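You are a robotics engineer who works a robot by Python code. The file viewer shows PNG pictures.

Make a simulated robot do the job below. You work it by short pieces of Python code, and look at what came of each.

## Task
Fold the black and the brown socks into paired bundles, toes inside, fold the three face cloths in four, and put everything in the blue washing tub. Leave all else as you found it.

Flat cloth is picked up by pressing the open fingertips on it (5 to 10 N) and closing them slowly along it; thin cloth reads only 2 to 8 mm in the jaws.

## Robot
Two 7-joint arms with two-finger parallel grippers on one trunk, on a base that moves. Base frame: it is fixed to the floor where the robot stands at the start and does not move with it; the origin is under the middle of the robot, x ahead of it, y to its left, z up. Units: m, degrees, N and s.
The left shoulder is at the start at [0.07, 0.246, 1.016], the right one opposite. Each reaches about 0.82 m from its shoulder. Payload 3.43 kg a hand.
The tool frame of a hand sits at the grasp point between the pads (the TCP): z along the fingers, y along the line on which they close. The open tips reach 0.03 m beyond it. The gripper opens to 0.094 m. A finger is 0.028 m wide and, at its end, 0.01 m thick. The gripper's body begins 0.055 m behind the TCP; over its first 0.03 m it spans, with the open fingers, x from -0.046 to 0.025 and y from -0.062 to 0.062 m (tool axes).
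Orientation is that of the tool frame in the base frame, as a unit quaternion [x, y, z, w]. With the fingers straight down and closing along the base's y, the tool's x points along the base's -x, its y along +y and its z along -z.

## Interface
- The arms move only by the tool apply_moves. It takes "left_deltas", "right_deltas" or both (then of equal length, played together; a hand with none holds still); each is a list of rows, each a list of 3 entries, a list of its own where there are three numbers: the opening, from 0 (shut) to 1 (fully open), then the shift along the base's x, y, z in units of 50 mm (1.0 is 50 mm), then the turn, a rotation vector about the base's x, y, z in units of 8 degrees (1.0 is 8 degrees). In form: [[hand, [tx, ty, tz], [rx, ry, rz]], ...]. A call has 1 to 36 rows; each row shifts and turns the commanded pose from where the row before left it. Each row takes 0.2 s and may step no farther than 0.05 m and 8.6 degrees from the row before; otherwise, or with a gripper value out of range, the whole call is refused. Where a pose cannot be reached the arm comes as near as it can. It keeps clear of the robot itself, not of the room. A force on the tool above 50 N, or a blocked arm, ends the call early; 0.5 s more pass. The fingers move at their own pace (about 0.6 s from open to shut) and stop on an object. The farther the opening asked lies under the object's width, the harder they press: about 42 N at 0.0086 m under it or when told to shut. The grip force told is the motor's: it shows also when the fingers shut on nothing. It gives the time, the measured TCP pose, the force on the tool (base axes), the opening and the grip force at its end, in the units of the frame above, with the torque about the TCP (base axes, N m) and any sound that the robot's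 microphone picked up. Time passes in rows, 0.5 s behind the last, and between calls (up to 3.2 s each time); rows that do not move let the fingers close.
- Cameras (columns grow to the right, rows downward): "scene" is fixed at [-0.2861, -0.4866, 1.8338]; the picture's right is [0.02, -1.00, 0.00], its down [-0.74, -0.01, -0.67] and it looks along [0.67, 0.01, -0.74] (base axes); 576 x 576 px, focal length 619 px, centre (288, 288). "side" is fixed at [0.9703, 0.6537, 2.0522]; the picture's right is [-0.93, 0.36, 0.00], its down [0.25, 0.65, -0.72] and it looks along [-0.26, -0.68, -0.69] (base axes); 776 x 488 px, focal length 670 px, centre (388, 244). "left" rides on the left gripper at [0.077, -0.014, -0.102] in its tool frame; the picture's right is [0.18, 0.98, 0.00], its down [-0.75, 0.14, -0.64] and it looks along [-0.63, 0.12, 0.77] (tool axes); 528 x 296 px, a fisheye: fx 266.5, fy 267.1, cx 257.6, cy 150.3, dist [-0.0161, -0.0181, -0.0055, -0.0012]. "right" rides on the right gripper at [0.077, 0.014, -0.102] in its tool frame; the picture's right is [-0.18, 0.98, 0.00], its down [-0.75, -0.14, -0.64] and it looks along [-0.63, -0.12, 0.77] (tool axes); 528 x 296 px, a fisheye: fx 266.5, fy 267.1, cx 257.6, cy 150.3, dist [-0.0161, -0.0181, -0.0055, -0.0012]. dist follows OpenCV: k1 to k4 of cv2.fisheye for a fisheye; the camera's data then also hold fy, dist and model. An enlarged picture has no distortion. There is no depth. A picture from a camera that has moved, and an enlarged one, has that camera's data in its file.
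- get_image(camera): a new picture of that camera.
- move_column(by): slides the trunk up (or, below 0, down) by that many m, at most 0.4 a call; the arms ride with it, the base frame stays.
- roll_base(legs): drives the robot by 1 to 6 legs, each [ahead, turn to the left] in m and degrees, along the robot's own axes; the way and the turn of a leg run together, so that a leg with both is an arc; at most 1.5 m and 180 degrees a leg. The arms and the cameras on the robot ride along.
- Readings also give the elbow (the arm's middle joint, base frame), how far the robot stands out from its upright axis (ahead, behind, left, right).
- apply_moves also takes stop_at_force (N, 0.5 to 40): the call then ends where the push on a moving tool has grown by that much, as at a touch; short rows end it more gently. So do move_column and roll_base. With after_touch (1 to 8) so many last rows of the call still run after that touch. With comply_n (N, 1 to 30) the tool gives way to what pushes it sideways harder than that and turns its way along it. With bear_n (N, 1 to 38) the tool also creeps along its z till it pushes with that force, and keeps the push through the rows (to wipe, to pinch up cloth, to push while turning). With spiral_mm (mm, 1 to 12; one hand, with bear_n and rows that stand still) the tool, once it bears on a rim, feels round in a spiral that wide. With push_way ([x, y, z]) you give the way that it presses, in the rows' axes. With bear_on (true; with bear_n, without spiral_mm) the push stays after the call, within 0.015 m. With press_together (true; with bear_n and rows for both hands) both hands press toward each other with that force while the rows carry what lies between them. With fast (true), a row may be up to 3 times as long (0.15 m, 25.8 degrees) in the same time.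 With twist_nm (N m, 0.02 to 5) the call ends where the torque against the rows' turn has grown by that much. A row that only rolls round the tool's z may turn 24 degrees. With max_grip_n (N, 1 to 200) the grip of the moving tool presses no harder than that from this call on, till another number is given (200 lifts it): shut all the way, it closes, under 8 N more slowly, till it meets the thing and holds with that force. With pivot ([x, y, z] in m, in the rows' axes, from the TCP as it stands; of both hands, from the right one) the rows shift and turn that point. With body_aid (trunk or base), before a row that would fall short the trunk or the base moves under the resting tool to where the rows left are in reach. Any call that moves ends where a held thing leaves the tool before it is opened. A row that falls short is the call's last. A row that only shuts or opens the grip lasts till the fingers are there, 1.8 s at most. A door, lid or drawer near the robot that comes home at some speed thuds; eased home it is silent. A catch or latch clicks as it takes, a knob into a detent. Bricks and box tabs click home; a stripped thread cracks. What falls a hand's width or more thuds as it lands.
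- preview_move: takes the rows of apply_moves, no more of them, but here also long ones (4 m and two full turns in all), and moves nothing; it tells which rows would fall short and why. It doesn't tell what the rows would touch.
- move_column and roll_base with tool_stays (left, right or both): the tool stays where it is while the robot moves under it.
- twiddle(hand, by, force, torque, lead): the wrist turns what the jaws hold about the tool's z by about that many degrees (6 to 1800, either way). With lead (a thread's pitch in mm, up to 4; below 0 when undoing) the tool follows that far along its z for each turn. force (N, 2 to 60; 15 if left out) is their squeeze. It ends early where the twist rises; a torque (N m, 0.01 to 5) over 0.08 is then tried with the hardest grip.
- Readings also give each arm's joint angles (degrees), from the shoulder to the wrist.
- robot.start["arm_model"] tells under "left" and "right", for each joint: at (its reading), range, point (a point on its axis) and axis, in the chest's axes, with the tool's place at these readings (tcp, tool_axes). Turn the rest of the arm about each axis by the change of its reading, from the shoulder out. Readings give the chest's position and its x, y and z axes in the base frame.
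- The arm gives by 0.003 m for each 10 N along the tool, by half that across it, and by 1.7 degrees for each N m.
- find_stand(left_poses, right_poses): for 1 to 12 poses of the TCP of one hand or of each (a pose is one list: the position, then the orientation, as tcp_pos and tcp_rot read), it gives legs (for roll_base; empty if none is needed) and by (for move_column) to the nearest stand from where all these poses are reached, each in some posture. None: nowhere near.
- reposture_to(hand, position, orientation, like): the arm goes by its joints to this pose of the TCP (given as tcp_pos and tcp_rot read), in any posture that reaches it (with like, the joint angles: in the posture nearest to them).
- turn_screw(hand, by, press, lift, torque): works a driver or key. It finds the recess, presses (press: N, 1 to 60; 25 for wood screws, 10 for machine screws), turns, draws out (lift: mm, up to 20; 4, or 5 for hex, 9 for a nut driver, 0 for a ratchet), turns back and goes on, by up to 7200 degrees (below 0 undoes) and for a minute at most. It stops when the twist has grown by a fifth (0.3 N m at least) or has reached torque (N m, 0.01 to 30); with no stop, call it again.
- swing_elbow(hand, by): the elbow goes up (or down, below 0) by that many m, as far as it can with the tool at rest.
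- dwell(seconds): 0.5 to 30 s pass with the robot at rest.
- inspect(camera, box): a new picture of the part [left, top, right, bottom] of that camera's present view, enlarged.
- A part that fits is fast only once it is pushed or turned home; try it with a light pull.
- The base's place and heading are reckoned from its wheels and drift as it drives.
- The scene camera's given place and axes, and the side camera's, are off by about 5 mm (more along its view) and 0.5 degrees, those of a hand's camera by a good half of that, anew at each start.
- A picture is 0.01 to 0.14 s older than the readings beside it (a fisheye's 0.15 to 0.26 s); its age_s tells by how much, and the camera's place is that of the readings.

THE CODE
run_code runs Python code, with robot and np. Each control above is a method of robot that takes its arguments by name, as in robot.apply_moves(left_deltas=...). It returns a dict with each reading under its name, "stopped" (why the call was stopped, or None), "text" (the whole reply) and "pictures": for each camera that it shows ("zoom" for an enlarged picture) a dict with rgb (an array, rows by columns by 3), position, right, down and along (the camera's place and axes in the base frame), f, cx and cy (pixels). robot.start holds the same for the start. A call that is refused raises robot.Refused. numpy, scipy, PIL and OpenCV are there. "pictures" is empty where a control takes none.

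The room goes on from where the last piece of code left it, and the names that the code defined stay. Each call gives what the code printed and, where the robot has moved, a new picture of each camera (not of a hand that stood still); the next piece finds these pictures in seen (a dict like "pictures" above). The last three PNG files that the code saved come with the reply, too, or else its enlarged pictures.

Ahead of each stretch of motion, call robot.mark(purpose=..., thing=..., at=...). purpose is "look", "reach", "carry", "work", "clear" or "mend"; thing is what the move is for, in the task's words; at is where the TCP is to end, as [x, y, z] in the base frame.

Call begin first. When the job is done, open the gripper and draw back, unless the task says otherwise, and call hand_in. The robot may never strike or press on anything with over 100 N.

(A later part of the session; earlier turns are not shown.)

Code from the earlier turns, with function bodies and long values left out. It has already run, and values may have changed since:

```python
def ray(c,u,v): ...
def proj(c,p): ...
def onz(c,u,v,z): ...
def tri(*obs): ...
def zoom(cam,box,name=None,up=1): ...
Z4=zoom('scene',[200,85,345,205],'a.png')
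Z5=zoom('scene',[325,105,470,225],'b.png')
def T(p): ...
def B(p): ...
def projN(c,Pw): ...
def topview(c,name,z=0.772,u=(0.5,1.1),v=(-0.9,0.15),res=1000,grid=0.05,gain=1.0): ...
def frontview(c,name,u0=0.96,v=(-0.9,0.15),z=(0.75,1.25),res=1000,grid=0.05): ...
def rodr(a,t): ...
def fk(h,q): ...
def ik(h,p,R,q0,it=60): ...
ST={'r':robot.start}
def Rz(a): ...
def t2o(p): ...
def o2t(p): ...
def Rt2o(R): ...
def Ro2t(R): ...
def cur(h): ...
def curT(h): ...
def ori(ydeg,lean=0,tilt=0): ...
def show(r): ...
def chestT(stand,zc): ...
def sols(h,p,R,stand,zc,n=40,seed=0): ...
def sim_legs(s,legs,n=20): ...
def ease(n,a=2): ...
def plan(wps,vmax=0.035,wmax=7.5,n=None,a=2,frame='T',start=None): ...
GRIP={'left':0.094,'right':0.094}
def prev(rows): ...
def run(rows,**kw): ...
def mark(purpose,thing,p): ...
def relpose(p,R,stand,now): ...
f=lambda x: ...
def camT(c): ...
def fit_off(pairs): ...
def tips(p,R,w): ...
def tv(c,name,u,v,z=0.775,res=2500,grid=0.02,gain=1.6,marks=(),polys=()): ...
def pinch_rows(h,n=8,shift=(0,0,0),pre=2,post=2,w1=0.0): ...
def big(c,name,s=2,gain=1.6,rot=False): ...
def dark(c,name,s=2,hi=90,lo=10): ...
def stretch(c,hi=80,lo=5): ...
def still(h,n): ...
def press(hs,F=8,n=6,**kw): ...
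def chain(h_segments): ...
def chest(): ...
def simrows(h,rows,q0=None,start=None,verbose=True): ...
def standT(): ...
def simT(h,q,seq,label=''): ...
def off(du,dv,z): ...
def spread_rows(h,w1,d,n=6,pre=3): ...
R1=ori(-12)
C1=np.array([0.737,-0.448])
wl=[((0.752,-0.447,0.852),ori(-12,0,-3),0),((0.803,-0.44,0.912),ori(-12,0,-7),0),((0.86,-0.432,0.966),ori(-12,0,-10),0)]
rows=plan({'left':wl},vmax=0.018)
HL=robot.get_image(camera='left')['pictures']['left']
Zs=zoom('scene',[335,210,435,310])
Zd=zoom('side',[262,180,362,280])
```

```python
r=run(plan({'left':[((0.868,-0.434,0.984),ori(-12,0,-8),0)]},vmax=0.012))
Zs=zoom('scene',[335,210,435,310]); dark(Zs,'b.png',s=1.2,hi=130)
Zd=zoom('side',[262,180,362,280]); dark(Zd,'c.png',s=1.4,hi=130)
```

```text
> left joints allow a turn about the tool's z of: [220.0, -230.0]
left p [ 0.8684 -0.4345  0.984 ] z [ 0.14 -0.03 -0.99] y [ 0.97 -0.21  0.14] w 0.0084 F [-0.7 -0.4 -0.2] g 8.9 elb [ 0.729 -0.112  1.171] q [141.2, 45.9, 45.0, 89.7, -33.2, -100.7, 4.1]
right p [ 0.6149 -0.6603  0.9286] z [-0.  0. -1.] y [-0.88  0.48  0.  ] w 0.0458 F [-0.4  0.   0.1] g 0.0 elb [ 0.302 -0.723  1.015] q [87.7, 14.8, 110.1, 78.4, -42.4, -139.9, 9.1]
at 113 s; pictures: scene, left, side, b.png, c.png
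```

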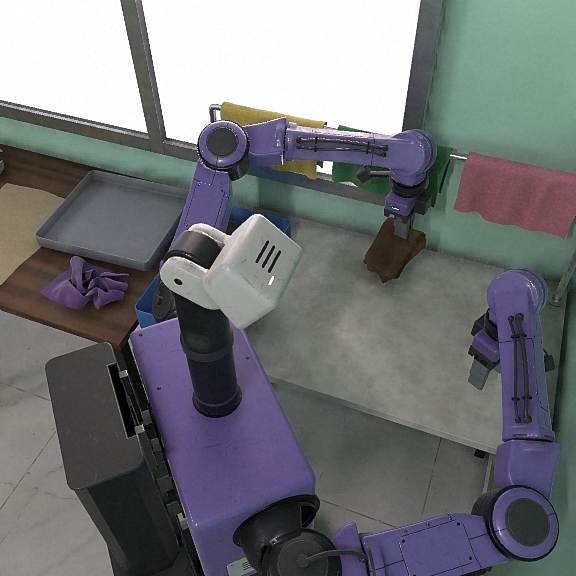

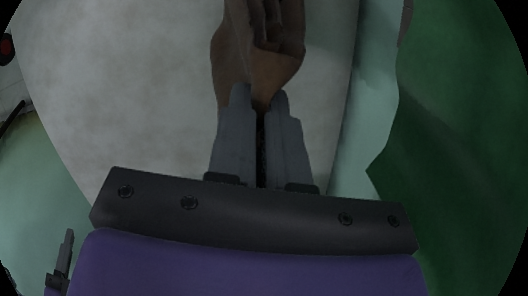

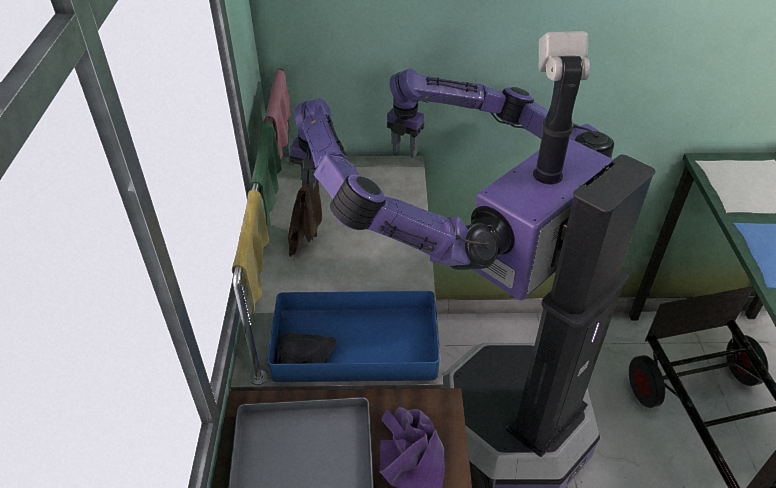

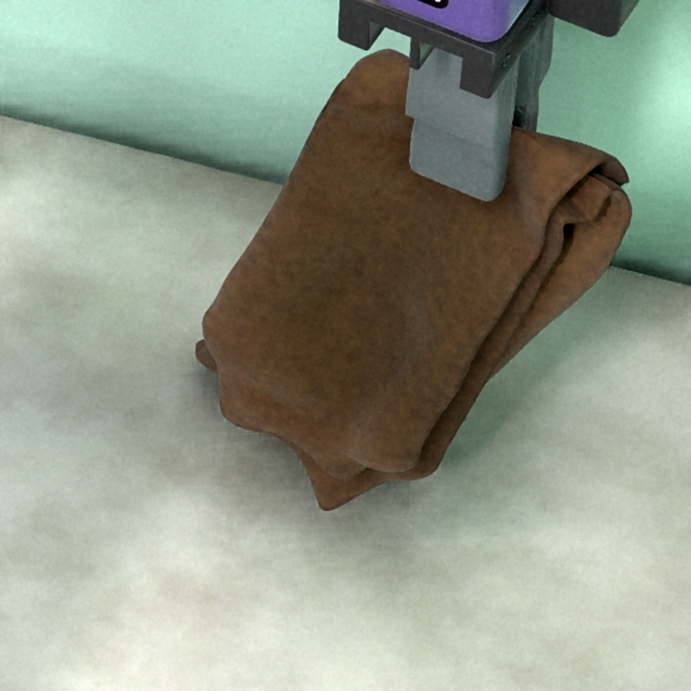

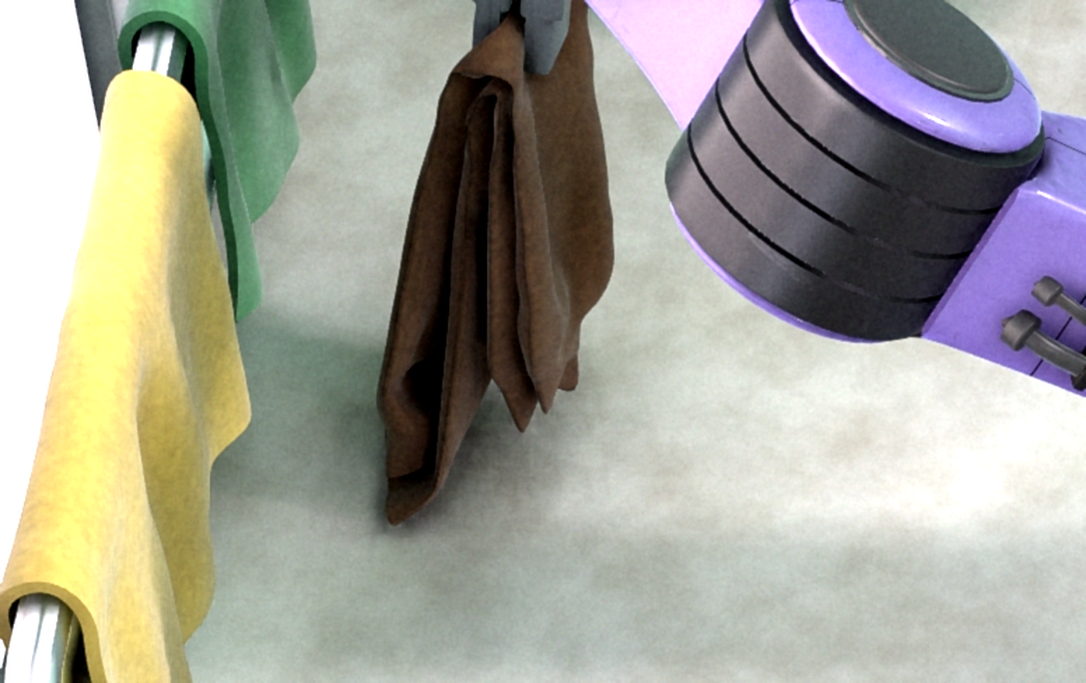

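```python
wl=[((0.858,-0.434,0.969),ori(-12,0,-9),0),((0.832,-0.433,0.953),ori(-12,0,-11),0),((0.782,-0.432,0.905),ori(-13,0,-16),0),((0.732,-0.431,0.855),ori(-14,0,-23),0),((0.70,-0.431,0.832),ori(-15,0,-29),0),((0.682,-0.432,0.827),ori(-15,0,-31),0)]
rows=plan({'left':wl},vmax=0.015,wmax=5); simrows('left',rows['left'])
pr_=robot.preview_move(left_deltas=rows['left']); print(pr_['text']); assert 'every row' in pr_['text']
mark('work','brown socks',wl[-1][0])
r=run(rows)
HL=robot.get_image(camera='left')['pictures']['left']; dark(HL,'a.png',hi=130)
Zs=zoom('scene',[330,250,440,360]); dark(Zs,'b.png',s=1.2,hi=130)
Zd=zoom('side',[275,190,405,275]); dark(Zd,'c.png',s=1.4,hi=130)
```

```text
left elbow min [ 0.715 -0.17   1.167] max [ 0.731 -0.093  1.191] end [ 0.715 -0.17   1.191] q [139.  33.  40. 137. -81. -78.  59.] err 0.0002
every row is in reach
  > left joints allow a turn about the tool's z of: [230.0, -110.0]
left p [ 0.6829 -0.4321  0.8269] z [ 0.5  -0.13 -0.86] y [ 0.83 -0.22  0.51] w 0.0084 F [-1.2 -1.2  0. ] g 7.8 elb [ 0.717 -0.17   1.189] q [138.1, 33.6, 40.4, 136.7, -80.7, -79.3, 58.9]
right p [ 0.6148 -0.6603  0.9286] z [-0.  0. -1.] y [-0.88  0.48  0.  ] w 0.0458 F [-0.8  0.  -0.1] g 0.0 elb [ 0.302 -0.723  1.015] q [87.7, 14.8, 110.2, 78.4, -42.5, -139.9, 9.0]
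at 117 s; pictures: scene, left, side, a.png, b.png, c.png
```

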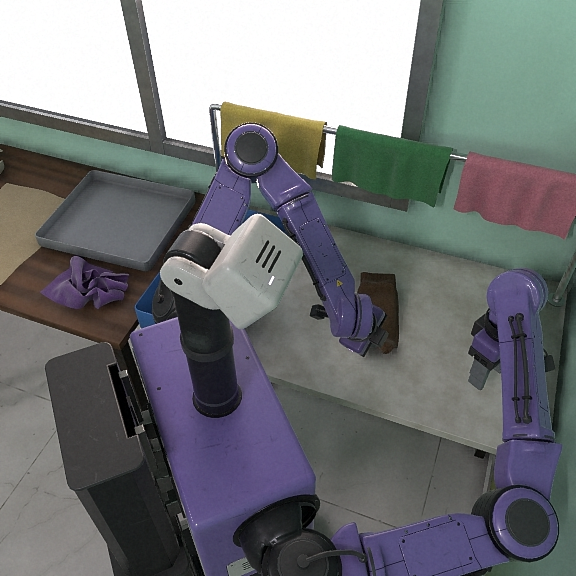

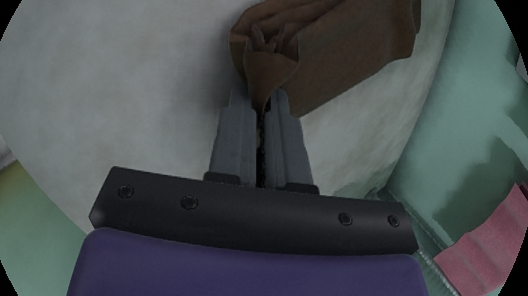

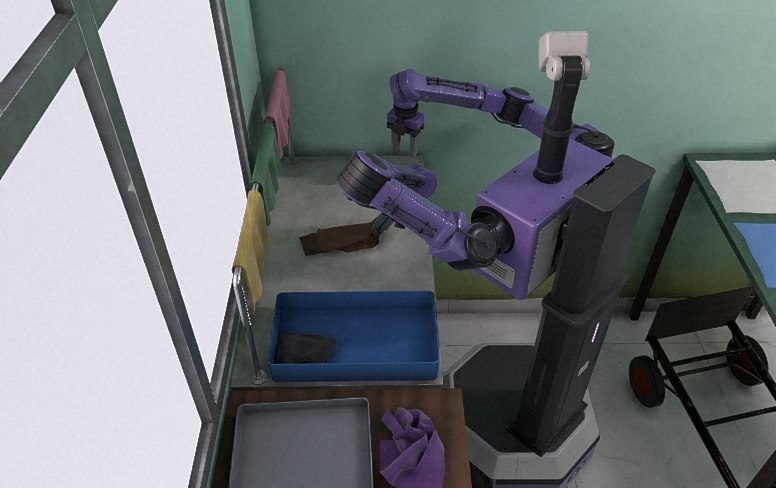

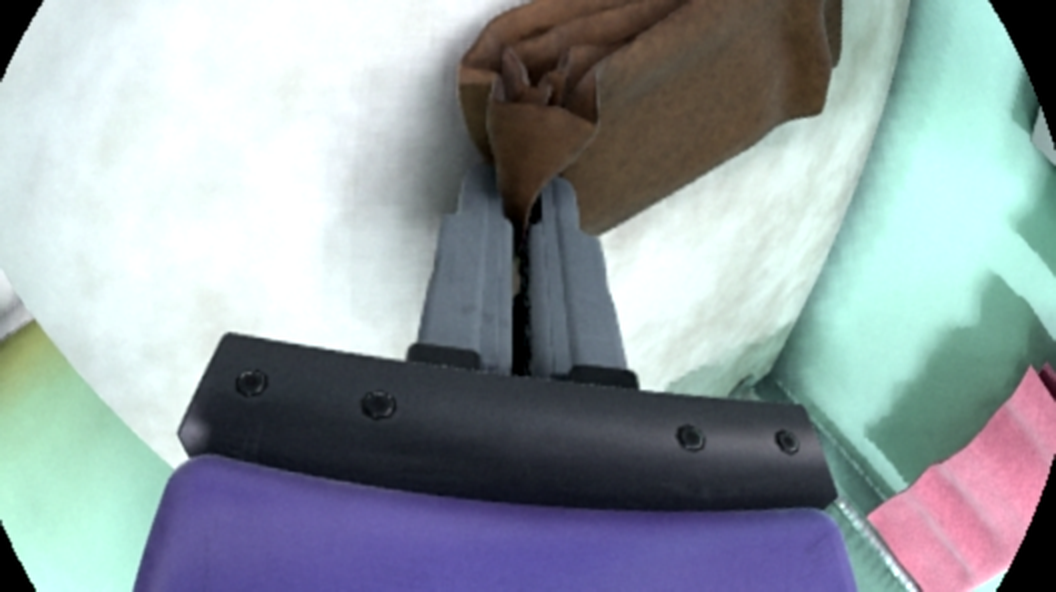

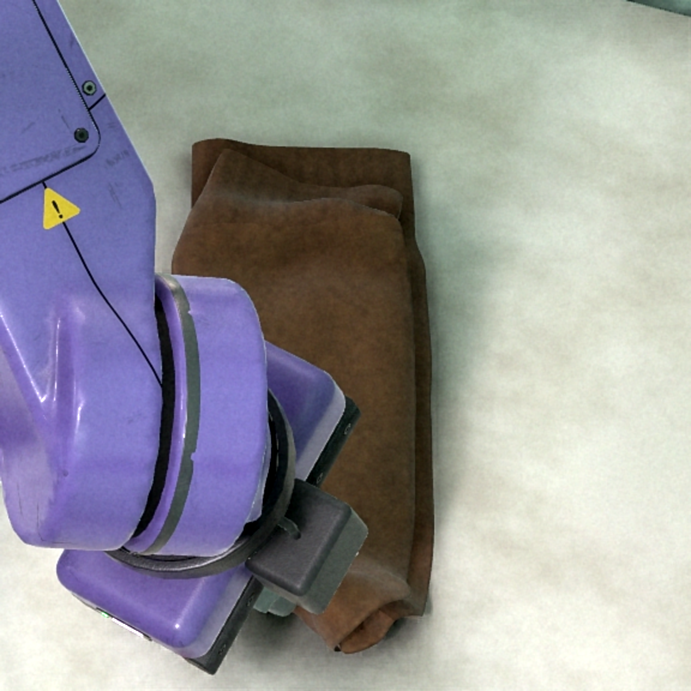

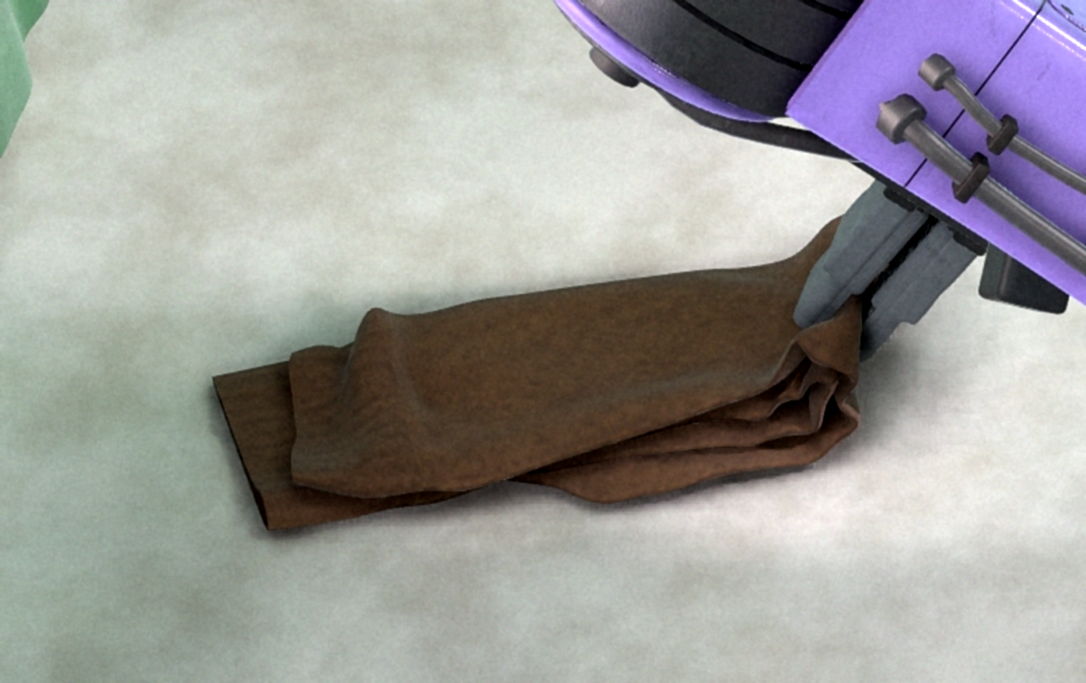

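```python
p=curT('left')[0]
GRIP['left']=0.008
rows=chain([({'left':[(p+[0.0,0,0.006],ori(-15,0,-23),0.045)]},dict(n=4,a=0)),
            ({'left':[(p+[0.0,0.002,0.04],ori(-10,0,-12),0.06),((0.725,-0.42,0.885),ori(2,0,-4),0.068),((0.777,-0.408,0.858),ori(12),0.07)]},dict(vmax=0.025))])
simrows('left',rows['left'])
mark('reach','brown socks',(0.777,-0.408,0.82))
r=run(rows)
tv(stretch(robot.get_image(camera='left')['pictures']['left'],130),'a.png',(0.62,0.94),(-0.53,-0.29),z=0.793,res=2200,gain=1,polys=tips(*curT('left')))
Zs=zoom('scene',[330,250,440,360]); dark(Zs,'b.png',s=1.2,hi=130)
Zd=zoom('side',[275,190,405,275]); dark(Zd,'c.png',s=1.4,hi=130)
```

```text
left elbow min [ 0.72  -0.164  1.144] max [ 0.742 -0.088  1.186] end [ 0.742 -0.088  1.144] q [139.  53.  38. 112. -43. -85.  35.] err 0.0001
  > left joints allow a turn about the tool's z of: [220.0, -210.0]
left p [ 0.7762 -0.4079  0.8585] z [ 0. -0. -1.] y [0.98 0.2  0.  ] w 0.0683 F [-1.1 -0.1  0.7] g 0.0 elb [ 0.741 -0.087  1.144] q [139.2, 52.6, 37.6, 112.9, -43.1, -84.6, 35.1]
right p [ 0.6148 -0.6603  0.9287] z [-0.  0. -1.] y [-0.88  0.48  0.  ] w 0.0458 F [-0.3 -0.3  0.1] g 0.1 elb [ 0.302 -0.723  1.015] q [87.8, 14.8, 110.1, 78.3, -42.3, -140.0, 9.1]
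at 120 s; pictures: scene, left, side, a.png, b.png, c.png
```

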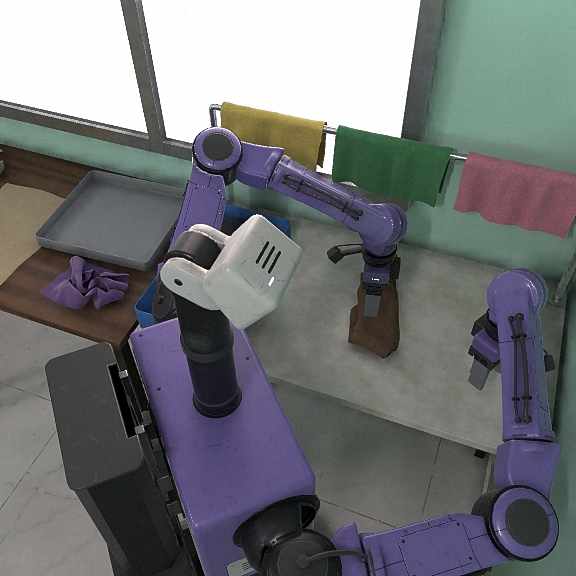

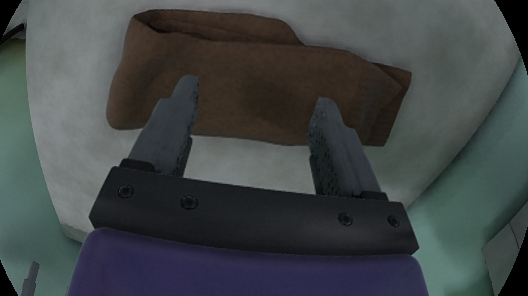

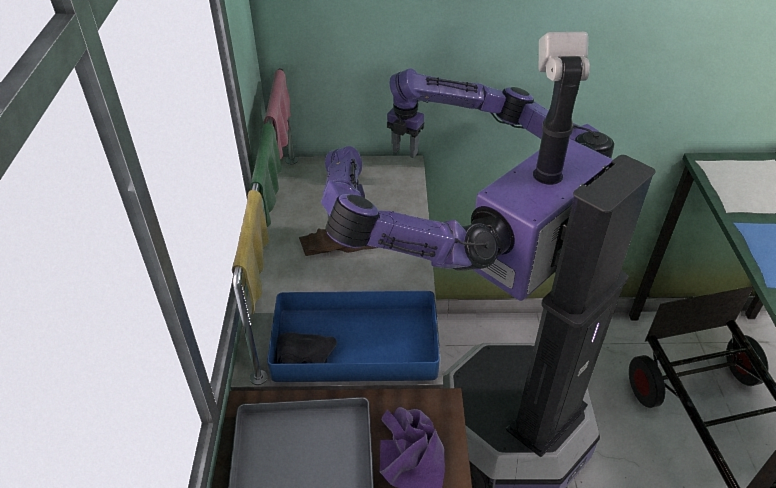

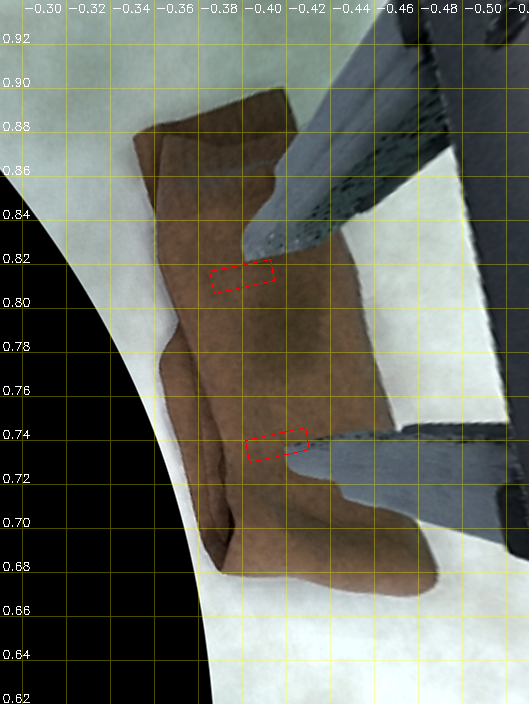

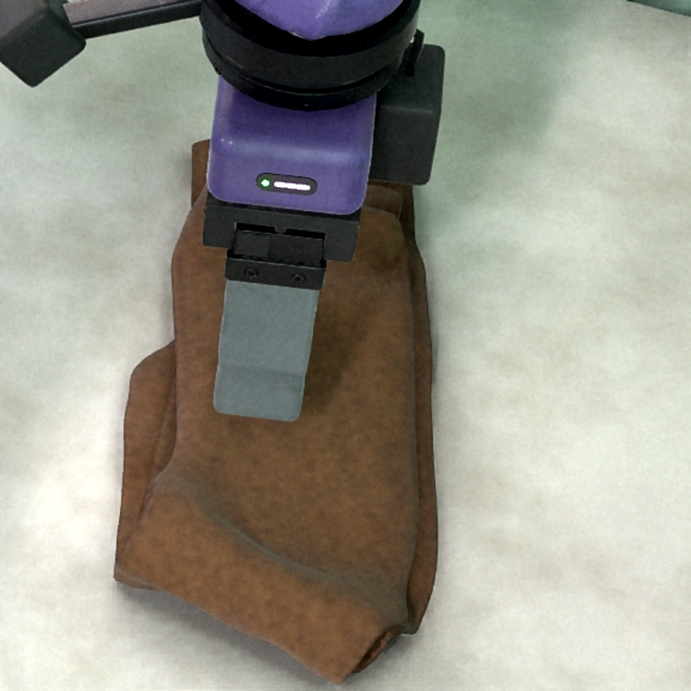

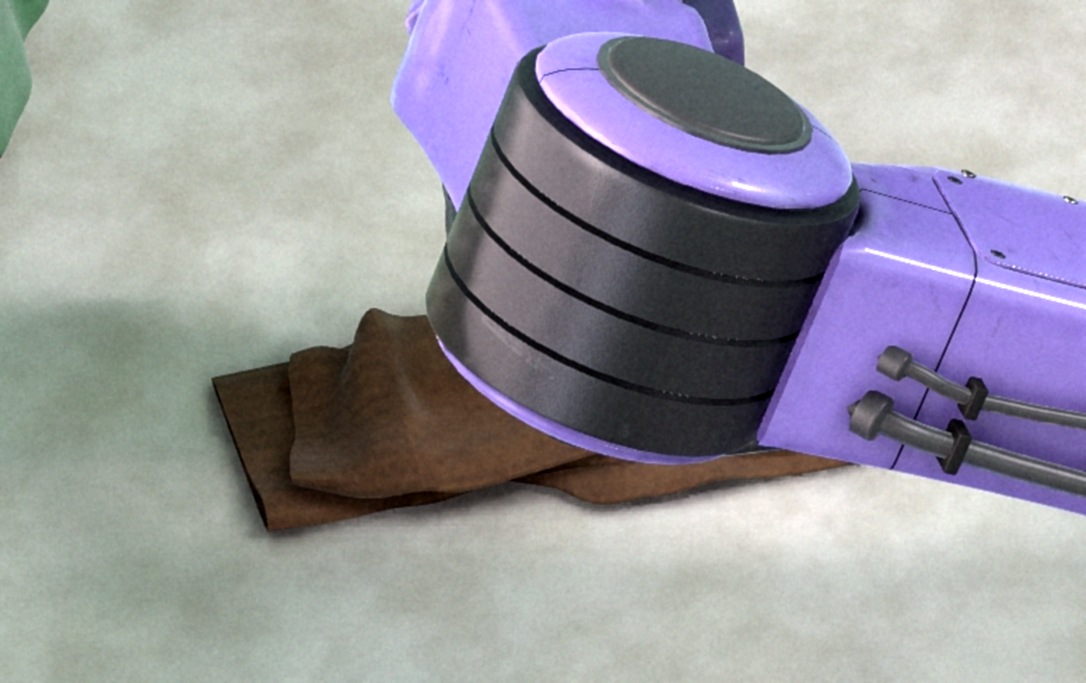

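```python
C2=np.array([0.774,-0.413])
mark('work','brown socks',(*C2,0.818))
run(plan({'left':[((*C2,0.826),ori(14),0.07)]},vmax=0.015))
r=press(['left'],F=9)
r=run({'left':pinch_rows('left',n=10,pre=0,post=3)},bear_n=9,push_way=[0,0,-1])
dark(robot.get_image(camera='left')['pictures']['left'],'a.png',hi=130)
```

```text
> left joints allow a turn about the tool's z of: [220.0, -210.0]
left p [ 0.774  -0.4132  0.8267] z [ 0. -0. -1.] y [0.97 0.24 0.  ] w 0.0683 F [-0.8 -0.3  1. ] g 0.2 elb [ 0.746 -0.102  1.139] q [135.3, 50.6, 36.5, 112.6, -47.0, -78.9, 36.6]
right p [ 0.6149 -0.6602  0.9286] z [-0. -0. -1.] y [-0.88  0.48  0.  ] w 0.0458 F [-0.3 -0.2  0. ] g 0.0 elb [ 0.302 -0.723  1.015] q [87.8, 14.8, 110.1, 78.3, -42.3, -140.0, 9.1]
  > left joints allow a turn about the tool's z of: [220.0, -210.0]
left p [ 0.7741 -0.4132  0.8189] z [ 0. -0. -1.] y [0.97 0.24 0.  ] w 0.0683 F [-0.7  0.3  5.6] g 0.1 elb [ 0.746 -0.104  1.137] q [134.4, 50.3, 36.2, 112.5, -48.2, -77.6, 36.2]
right p [ 0.6145 -0.66    0.9289] z [-0.  0. -1.] y [-0.88  0.48  0.  ] w 0.0458 F [-0.6 -0.1  0.1] g 0.2 elb [ 0.302 -0.723  1.015] q [87.8, 14.8, 110.1, 78.3, -42.3, -140.0, 9.1]
  > left joints allow a turn about the tool's z of: [220.0, -210.0]
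left p [ 0.7741 -0.4132  0.8185] z [ 0. -0. -1.] y [0.97 0.24 0.  ] w 0.0683 F [-0.1  1.1  9.8] g 0.0 elb [ 0.747 -0.105  1.137] q [134.3, 50.3, 36.2, 112.4, -48.2, -77.4, 36.1]
right p [ 0.6143 -0.6598  0.929 ] z [-0.  0. -1.] y [-0.88  0.48  0.  ] w 0.0458 F [-0.3 -0.   0.1] g 0.0 elb [ 0.302 -0.723  1.015] q [87.8, 14.8, 110.1, 78.3, -42.3, -140.0, 9.1]
  > left joints allow a turn about the tool's z of: [220.0, -210.0]
left p [ 0.7739 -0.4137  0.8186] z [-0. -0. -1.] y [ 0.97  0.24 -0.  ] w 0.0112 F [-1.5 -0.   9.7] g 42.1 elb [ 0.747 -0.105  1.137] q [134.3, 50.2, 36.0, 112.1, -47.7, -77.3, 35.6]
right p [ 0.6139 -0.6599  0.9292] z [-0.  0. -1.] y [-0.88  0.48  0.  ] w 0.0458 F [-0.5 -0.3 -0.1] g 0.0 elb [ 0.302 -0.723  1.015] q [87.8, 14.8, 110.1, 78.3, -42.3, -140.0, 9.1]
at 127 s; pictures: scene, left, side, a.png
```

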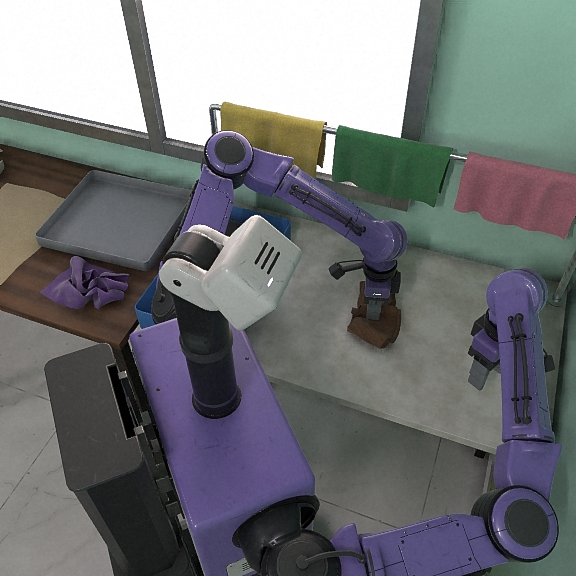

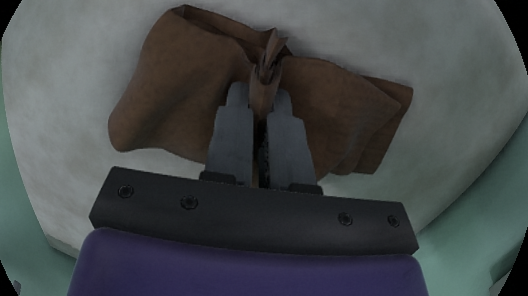

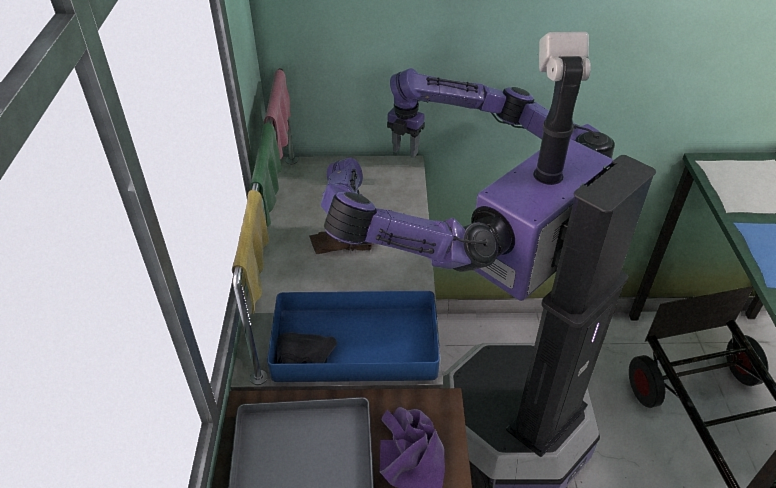

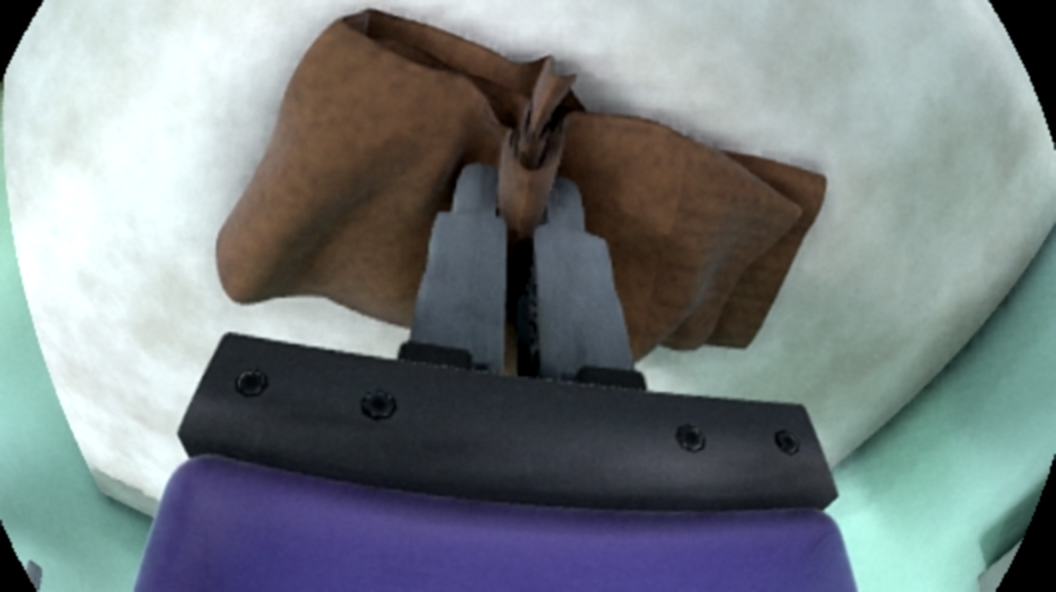

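```python
def onplane(c,x,y,axis,val):
    o,d=ray(c,x,y);o=T(o);d=T(d); return o+d*(val-o[axis])/d[axis]
print('yellow back corner',[onplane(Z4,487,379,0,u_).round(3) for u_ in (0.975,0.985,0.995)])
print('yellow front corner',[onplane(Z4,461,424,0,u_).round(3) for u_ in (0.95,0.96)], 'top',onplane(Z4,499,196,0,0.973).round(3))
print('green back corner',[onplane(Z5,460,400,0,u_).round(3) for u_ in (0.975,0.985,0.995)])
print('green front corner',[onplane(Z5,434,457,0,u_).round(3) for u_ in (0.95,0.96)], 'top',onplane(Z5,508,220,0,0.973).round(3))
sA,zc=standT(); print(sA)
GL=ori(0,0,-50);GR=ori(180,0,50)
for sB,dz in (((0.314,-0.308,5),0.12),((0.30,-0.297,0),0.15),((0.30,-0.297,0),0.08)):
    sB=np.array(sB);z2=zc+dz; print('----',sB,dz)
    pl0,Rl0,_=curT('left');pr0,Rr0,_=curT('right')
    pl1,Rl1=relpose((0.775,-0.10,0.985),ori(0),sB,sA)
    pr1,Rr1=relpose(pr0+[0,0,dz],Rr0,sA,sB)
    simT('left',ST['r']['left_joint angles'],[(pl0,Rl0,sA,zc),(pl0+[0,0,dz],Rl0,sA,z2),(pl1,Rl1,sA,z2),((0.775,-0.10,0.985),ori(0),sB,z2),((0.78,-0.10,0.90),ori(0),sB,z2),((0.885,-0.10,0.84),ori(0),sB,z2),((0.85,-0.08,1.0),ori(0,0,-20),sB,z2),((0.89,-0.025,1.17),GL,sB,z2),((0.955,-0.025,1.11),GL,sB,z2),((0.87,-0.03,1.21),GL,sB,z2),((0.83,-0.25,0.93),GL,sB,z2),((0.70,-0.25,0.82),GL,sB,z2),((0.68,-0.25,0.90),ori(40,0,-20),sB,z2),((0.76,-0.33,0.815),ori(90),sB,z2),((0.72,-0.25,0.99),ori(90),sB,z2),((0.65,-0.12,0.92),ori(90),sB,z2),((0.65,-0.01,0.83),ori(90,0,25),sB,z2)])
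    simT('right',ST['r']['right_joint angles'],[(pr1,Rr1,sB,z2),((0.89,-0.185,1.17),GR,sB,z2),((0.955,-0.185,1.11),GR,sB,z2),((0.87,-0.19,1.21),GR,sB,z2),((0.83,-0.41,0.93),GR,sB,z2),((0.70,-0.41,0.82),GR,sB,z2),((0.88,-0.455,1.17),GR,sB,z2)])
```

```text
.155 q [134.  50.  36. 112. -48. -77.  36.] 
 left -> [ 0.714 -0.484  0.985] elb [ 0.747 -0.16   1.257] minv -0.160 minz 1.257 q [125.  41.  55. 108. -42. -88. -14.] 
 left -> [ 0.775 -0.1    0.985] elb [0.547 0.133 1.257] minv -0.145 minz 1.257 q [125.  41.  55. 108. -42. -88. -14.] 
 left -> [ 0.78 -0.1   0.9 ] elb [0.571 0.127 1.221] minv 0.127 minz 1.221 q [115.  39.  53. 106. -54. -78. -15.] 
 left -> [ 0.885 -0.1    0.84 ] elb [0.625 0.066 1.163] minv 0.066 minz 1.163 q [ 99.  25.  57.  74. -51. -77. -31.] 
 left -> [ 0.85 -0.08  1.  ] elb [0.543 0.141 1.25 ] minv 0.077 minz 1.177 q [124.  43.  56. 106. -64. -74. -16.] 
 left -> [ 0.89  -0.025  1.17 ] elb [0.48  0.179 1.259] minv 0.147 minz 1.253 q [136.  56.  62. 108. -82. -68. -19.] 
 left -> [ 0.955 -0.025  1.11 ] elb [0.527 0.156 1.247] minv 0.156 minz 1.247 q [126.  48.  60.  97. -90. -57. -21.] 
 left -> [ 0.87 -0.03  1.21] elb [0.468 0.178 1.271] minv 0.160 minz 1.252 q [141.  56.  63. 109. -75. -74. -19.] 
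 left -> [ 0.83 -0.25  0.93] elb [0.624 0.029 1.229] minv 0.029 minz 1.229 q [ 113.   17.   56.  115. -115.  -77.   45.] 
 left -> [ 0.7  -0.25  0.82] elb [ 0.649 -0.011  1.158] minv -0.011 minz 1.158 q [  99.    8.   46.  127. -123. -100.   76.] 
 left -> [ 0.68 -0.25  0.9 ] elb [0.634 0.019 1.205] minv -0.008 minz 1.162 q [106.  16.  68. 121. -68. -99.  80.] 
 left -> [ 0.76  -0.33   0.815] elb [ 0.652 -0.035  1.123] minv -0.035 minz 1.123 q [ 90.   5.  69.  85. -65. -82.  99.] 
 left -> [ 0.72 -0.25  0.99] elb [0.61  0.063 1.23 ] minv -0.024 minz 1.135 q [112.  25.  76. 110. -44. -96. 104.] 
 left -> [ 0.65 -0.12  0.92] elb [0.522 0.182 1.181] minv 0.078 minz 1.181 q [108.  56.  67. 135. -61. -93. 100.] 
 left -> [ 0.65 -0.01  0.83] elb [0.383 0.234 1.123] minv 0.197 minz 1.123 q [ 92.  86.  64. 125. -63. -67.  44.] 
 right -> [ 0.89  -0.185  1.17 ] elb [ 0.689 -0.495  1.175] minv -0.567 minz 1.136 q [  96.    0.  110.   79.  -96. -123.   24.] 
 right -> [ 0.955 -0.185  1.11 ] elb [ 0.69  -0.487  1.149] minv -0.494 minz 1.149 q [  91.   -1.  106.   68. -109. -106.   12.] 
 right -> [ 0.87 -0.19  1.21] elb [ 0.685 -0.494  1.194] minv -0.494 minz 1.154 q [  99.   -0.  113.   80.  -89. -130.   28.] 
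 right -> [ 0.83 -0.41  0.93] elb [ 0.611 -0.738  1.057] minv -0.738 minz 1.057 q [  66.   51.   98.  130. -126. -102.   26.] 
 right -> [ 0.7  -0.41  0.82] elb [ 0.574 -0.741  0.998] minv -0.743 minz 0.998 q [  49.   51.   82.  138. -151. -111.   45.] 
 right -> [ 0.88  -0.455  1.17 ] elb [ 0.626 -0.736  1.144] minv -0.762 minz 1.006 q [  88.   51.  119.  118.  -86. -117.   10.] ERR 0.007
---- [ 0.3   -0.297  0.   ] 0.15
 left -> [ 0.774 -0.414  0.969] elb [ 0.746 -0.105  1.287] minv -0.105 minz 1.156 q [134.  50.  36. 112. -48. -77.  36.] 
 left -> [ 0.734 -0.461  0.985] elb [ 0.753 -0.141  1.274] minv -0.141 minz 1.274 q [124.  45.  51. 110. -47. -84. -12.] 
 left -> [ 0.775 -0.1    0.985] elb [0.562 0.139 1.274] minv -0.125 minz 1.274 q [125.  45.  51. 110. -47. -84. -12.] 
 left -> [ 0.78 -0.1   0.9 ] elb [0.586 0.13  1.239] minv 0.130 minz 1.239 q [114.  43.  49. 107. -59. -74. -14.] 
 left -> [ 0.885 -0.1    0.84 ] elb [0.636 0.067 1.182] minv 0.067 minz 1.182 q [ 97.  29.  55.  74. -53. -73. -31.] 
 left -> [ 0.85 -0.08  1.  ] elb [0.556 0.148 1.269] minv 0.078 minz 1.196 q [124.  48.  51. 108. -69. -71. -13.] 
 left -> [ 0.89  -0.025  1.17 ] elb [0.489 0.192 1.274] minv 0.154 minz 1.272 q [138.  61.  56. 113. -88. -68. -15.] 
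 left -> [ 0.955 -0.025  1.11 ] elb [0.535 0.166 1.268] minv 0.166 minz 1.268 q [127.  53.  55. 101. -96. -56. -17.] 
 left -> [ 0.87 -0.03  1.21] elb [0.478 0.193 1.284] minv 0.171 minz 1.271 q [143.  62.  58. 114. -80. -74. -15.] 
 left -> [ 0.83 -0.25  0.93] elb [0.641 0.025 1.24 ] minv 0.025 minz 1.240 q [ 109.   20.   53.  115. -119.  -79.   49.] 
 left -> [ 0.7  -0.25  0.82] elb [ 0.659 -0.015  1.158] minv -0.015 minz 1.158 q [  93.   11.   45.  123. -126. -102.   78.] 
 left -> [ 0.68 -0.25  0.9 ] elb [0.65  0.019 1.205] minv -0.012 minz 1.162 q [ 100.   19.   67.  120.  -73. -101.   83.] 
 left -> [ 0.76  -0.33   0.815] elb [ 0.658 -0.033  1.124] minv -0.033 minz 1.124 q [ 84.   9.  71.  84. -70. -82. 100.] 
 left -> [ 0.72 -0.25  0.99] elb [0.627 0.069 1.231] minv -0.021 minz 1.136 q [106.  30.  77. 111. -50. -96. 108.] 
 left -> [ 0.65 -0.12  0.92] elb [0.537 0.187 1.185] minv 0.083 minz 1.185 q [101.  60.  68. 136. -68. -93. 103.] 
 left -> [ 0.65 -0.01  0.83] elb [0.4   0.239 1.15 ] minv 0.202 minz 1.150 q [ 86.  89.  64. 124. -67. -60.  42.] 
 right -> [ 0.89  -0.185  1.17 ] elb [ 0.656 -0.491  1.185] minv -0.586 minz 1.164 q [  92.   -5.  109.   74. -104. -115.   17.] 
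 right -> [ 0.955 -0.185  1.11 ] elb [ 0.653 -0.475  1.167] minv -0.489 minz 1.167 q [  89.   -8.  105.   60. -115.  -97.    5.] 
 right -> [ 0.87 -0.19  1.21] elb [ 0.654 -0.492  1.202] minv -0.492 minz 1.171 q [  95.   -5.  113.   77.  -98. -123.   20.] 
 right -> [ 0.83 -0.41  0.93] elb [ 0.575 -0.727  1.071] minv -0.727 minz 1.071 q [  64.   45.   96.  121. -133.  -93.   20.] 
 right -> [ 0.7  -0.41  0.82] elb [ 0.529 -0.736  1.017] minv -0.737 minz 1.017 q [  48.   47.   82.  130. -157. -100.   37.] 
 right -> [ 0.88  -0.455  1.17 ] elb [ 0.593 -0.73   1.162] minv -0.756 minz 1.024 q [  86.   45.  116.  113.  -94. -108.    4.] 
---- [ 0.3   -0.297  0.   ] 0.08
 left -> [ 0.774 -0.414  0.899] elb [ 0.746 -0.105  1.217] minv -0.105 minz 1.153 q [134.  50.  36. 112. -48. -77.  36.] 
 left -> [ 0.734 -0.461  0.985] elb [ 0.742 -0.13   1.229] minv -0.130 minz 1.218 q [132.  46.  54. 108. -36. -94. -11.] 
 left -> [ 0.775 -0.1    0.985] elb [0.546 0.139 1.229] minv -0.114 minz 1.229 q [132.  46.  54. 108. -36. -94. -11.] 
 left -> [ 0.78 -0.1   0.9 ] elb [0.568 0.137 1.197] minv 0.137 minz 1.197 q [122.  45.  52. 109. -49. -83. -13.] 
 left -> [ 0.885 -0.1    0.84 ] elb [0.626 0.078 1.148] minv 0.078 minz 1.148 q [105.  31.  55.  79. -48. -80. -28.] 
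 left -> [ 0.85 -0.08  1.  ] elb [0.542 0.148 1.219] minv 0.088 minz 1.160 q [130.  48.  55. 106. -59. -80. -15.] 
 left -> [ 0.89  -0.025  1.17 ] elb [0.489 0.182 1.223] minv 0.153 minz 1.221 q [142.  58.  61. 106. -76. -75. -20.] 
 left -> [ 0.955 -0.025  1.11 ] elb [0.53  0.161 1.214] minv 0.161 minz 1.214 q [131.  52.  60.  96. -85. -63. -23.] 
 left -> [ 0.87 -0.03  1.21] elb [0.48  0.179 1.236] minv 0.165 minz 1.218 q [146.  57.  63. 105. -70. -81. -19.] 
 left -> [ 0.83 -0.25  0.93] elb [0.619 0.033 1.22 ] minv 0.033 minz 1.220 q [ 120.   22.   55.  118. -108.  -77.   43.] 
 left -> [ 0.7  -0.25  0.82] elb [ 0.65  -0.021  1.168] minv -0.021 minz 1.168 q [ 109.   10.   47.  132. -115.  -98.   79.] 
 left -> [ 0.68 -0.25  0.9 ] elb [0.627 0.015 1.214] minv -0.018 minz 1.173 q [117.  18.  66. 122. -60. -95.  78.] 
 left -> [ 0.76  -0.33   0.815] elb [ 0.658 -0.038  1.135] minv -0.038 minz 1.135 q [100.   8.  64.  89. -56. -78.  98.] 
 left -> [ 0.72 -0.25  0.99] elb [0.601 0.059 1.234] minv -0.027 minz 1.147 q [123.  28.  70. 109. -35. -94. 102.] 
 left -> [ 0.65 -0.12  0.92] elb [0.523 0.183 1.178] minv 0.074 minz 1.178 q [123.  59.  60. 137. -51. -92. 100.] 
 left -> [ 0.65 -0.01  0.83] elb [0.37  0.24  1.075] minv 0.200 minz 1.075 q [112.  96.  51. 130. -59. -77.  51.] 
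 right -> [ 0.89  -0.185  1.17 ] elb [ 0.646 -0.477  1.158] minv -0.586 minz 1.098 q [ 100.   -8.  113.   67.  -98. -118.   13.] 
 right -> [ 0.955 -0.185  1.11 ] elb [ 0.647 -0.462  1.135] minv -0.475 minz 1.135 q [  96.  -11.  108.   54. -109. -100.    1.] 
 right -> [ 0.87 -0.19  1.21] elb [ 0.641 -0.476  1.176] minv -0.476 minz 1.139 q [ 104.   -8.  116.   67.  -92. -124.   16.] 
 right -> [ 0.83 -0.41  0.93] elb [ 0.581 -0.728  1.018] minv -0.728 minz 1.018 q [  68.   45.  104.  125. -121. -102.   18.] 
 right -> [ 0.7  -0.41  0.82] elb [ 0.535 -0.744  0.965] minv -0.744 minz 0.965 q [  52.   50.   89.  140. -144. -109.   36.] 
 right -> [ 0.88  -0.455  1.17 ] elb [ 0.608 -0.71   1.114] minv -0.753 minz 0.973 q [  91.   40.  123.  106.  -86. -118.    3.]
at 127 s; pictures: none, as the robot has not moved
```

```python
print('yellow back corner',[onplane(Z4,487,379,0,u_).round(3) for u_ in (0.975,0.985,0.995)])
print('yellow front corner',[onplane(Z4,461,424,0,u_).round(3) for u_ in (0.95,0.96)], 'top',onplane(Z4,499,196,0,0.973).round(3))
print('green back corner',[onplane(Z5,460,400,0,u_).round(3) for u_ in (0.975,0.985,0.995)])
print('green front corner',[onplane(Z5,434,457,0,u_).round(3) for u_ in (0.95,0.96)], 'top',onplane(Z5,508,220,0,0.973).round(3))
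mark('carry','brown socks',(0.88,-0.105,0.84))
r=show(robot.move_column(by=0.15))
dark(robot.get_image(camera='left')['pictures']['left'],'a.png',hi=130)
Zs=zoom('scene',[325,220,435,330]); dark(Zs,'b.png',s=1.2,hi=130)
Zd=zoom('side',[275,180,405,265]); dark(Zd,'c.png',s=1.2,hi=130)
```

```text
yellow back corner [array([ 0.975, -0.223,  0.989]), array([ 0.985, -0.22 ,  0.982]), array([ 0.995, -0.217,  0.974])]
yellow front corner [array([ 0.95 , -0.217,  0.974]), array([ 0.96 , -0.213,  0.966])] top [ 0.973 -0.225  1.109]
green back corner [array([ 0.975, -0.487,  0.995]), array([ 0.985, -0.486,  0.987]), array([ 0.995, -0.486,  0.98 ])]
green front corner [array([ 0.95 , -0.482,  0.974]), array([ 0.96 , -0.481,  0.966])] top [ 0.973 -0.49   1.112]
left p [ 0.7749 -0.4134  0.9643] z [-0.01 -0.   -1.  ] y [ 0.97  0.24 -0.01] w 0.0109 F [-0.8 -0.1 -0.1] g 42.3 elb [ 0.748 -0.106  1.287] q [133.8, 50.0, 35.7, 112.1, -48.3, -76.6, 35.6]
right p [ 0.6151 -0.6599  1.0773] z [-0.  0. -1.] y [-0.88  0.48  0.  ] w 0.0458 F [-0.5 -0.3  0.2] g 0.0 elb [ 0.302 -0.723  1.164] q [87.5, 14.8, 110.2, 78.4, -42.7, -139.8, 8.9]
at 130 s; pictures: scene, right, left, side, a.png, b.png, c.png
```

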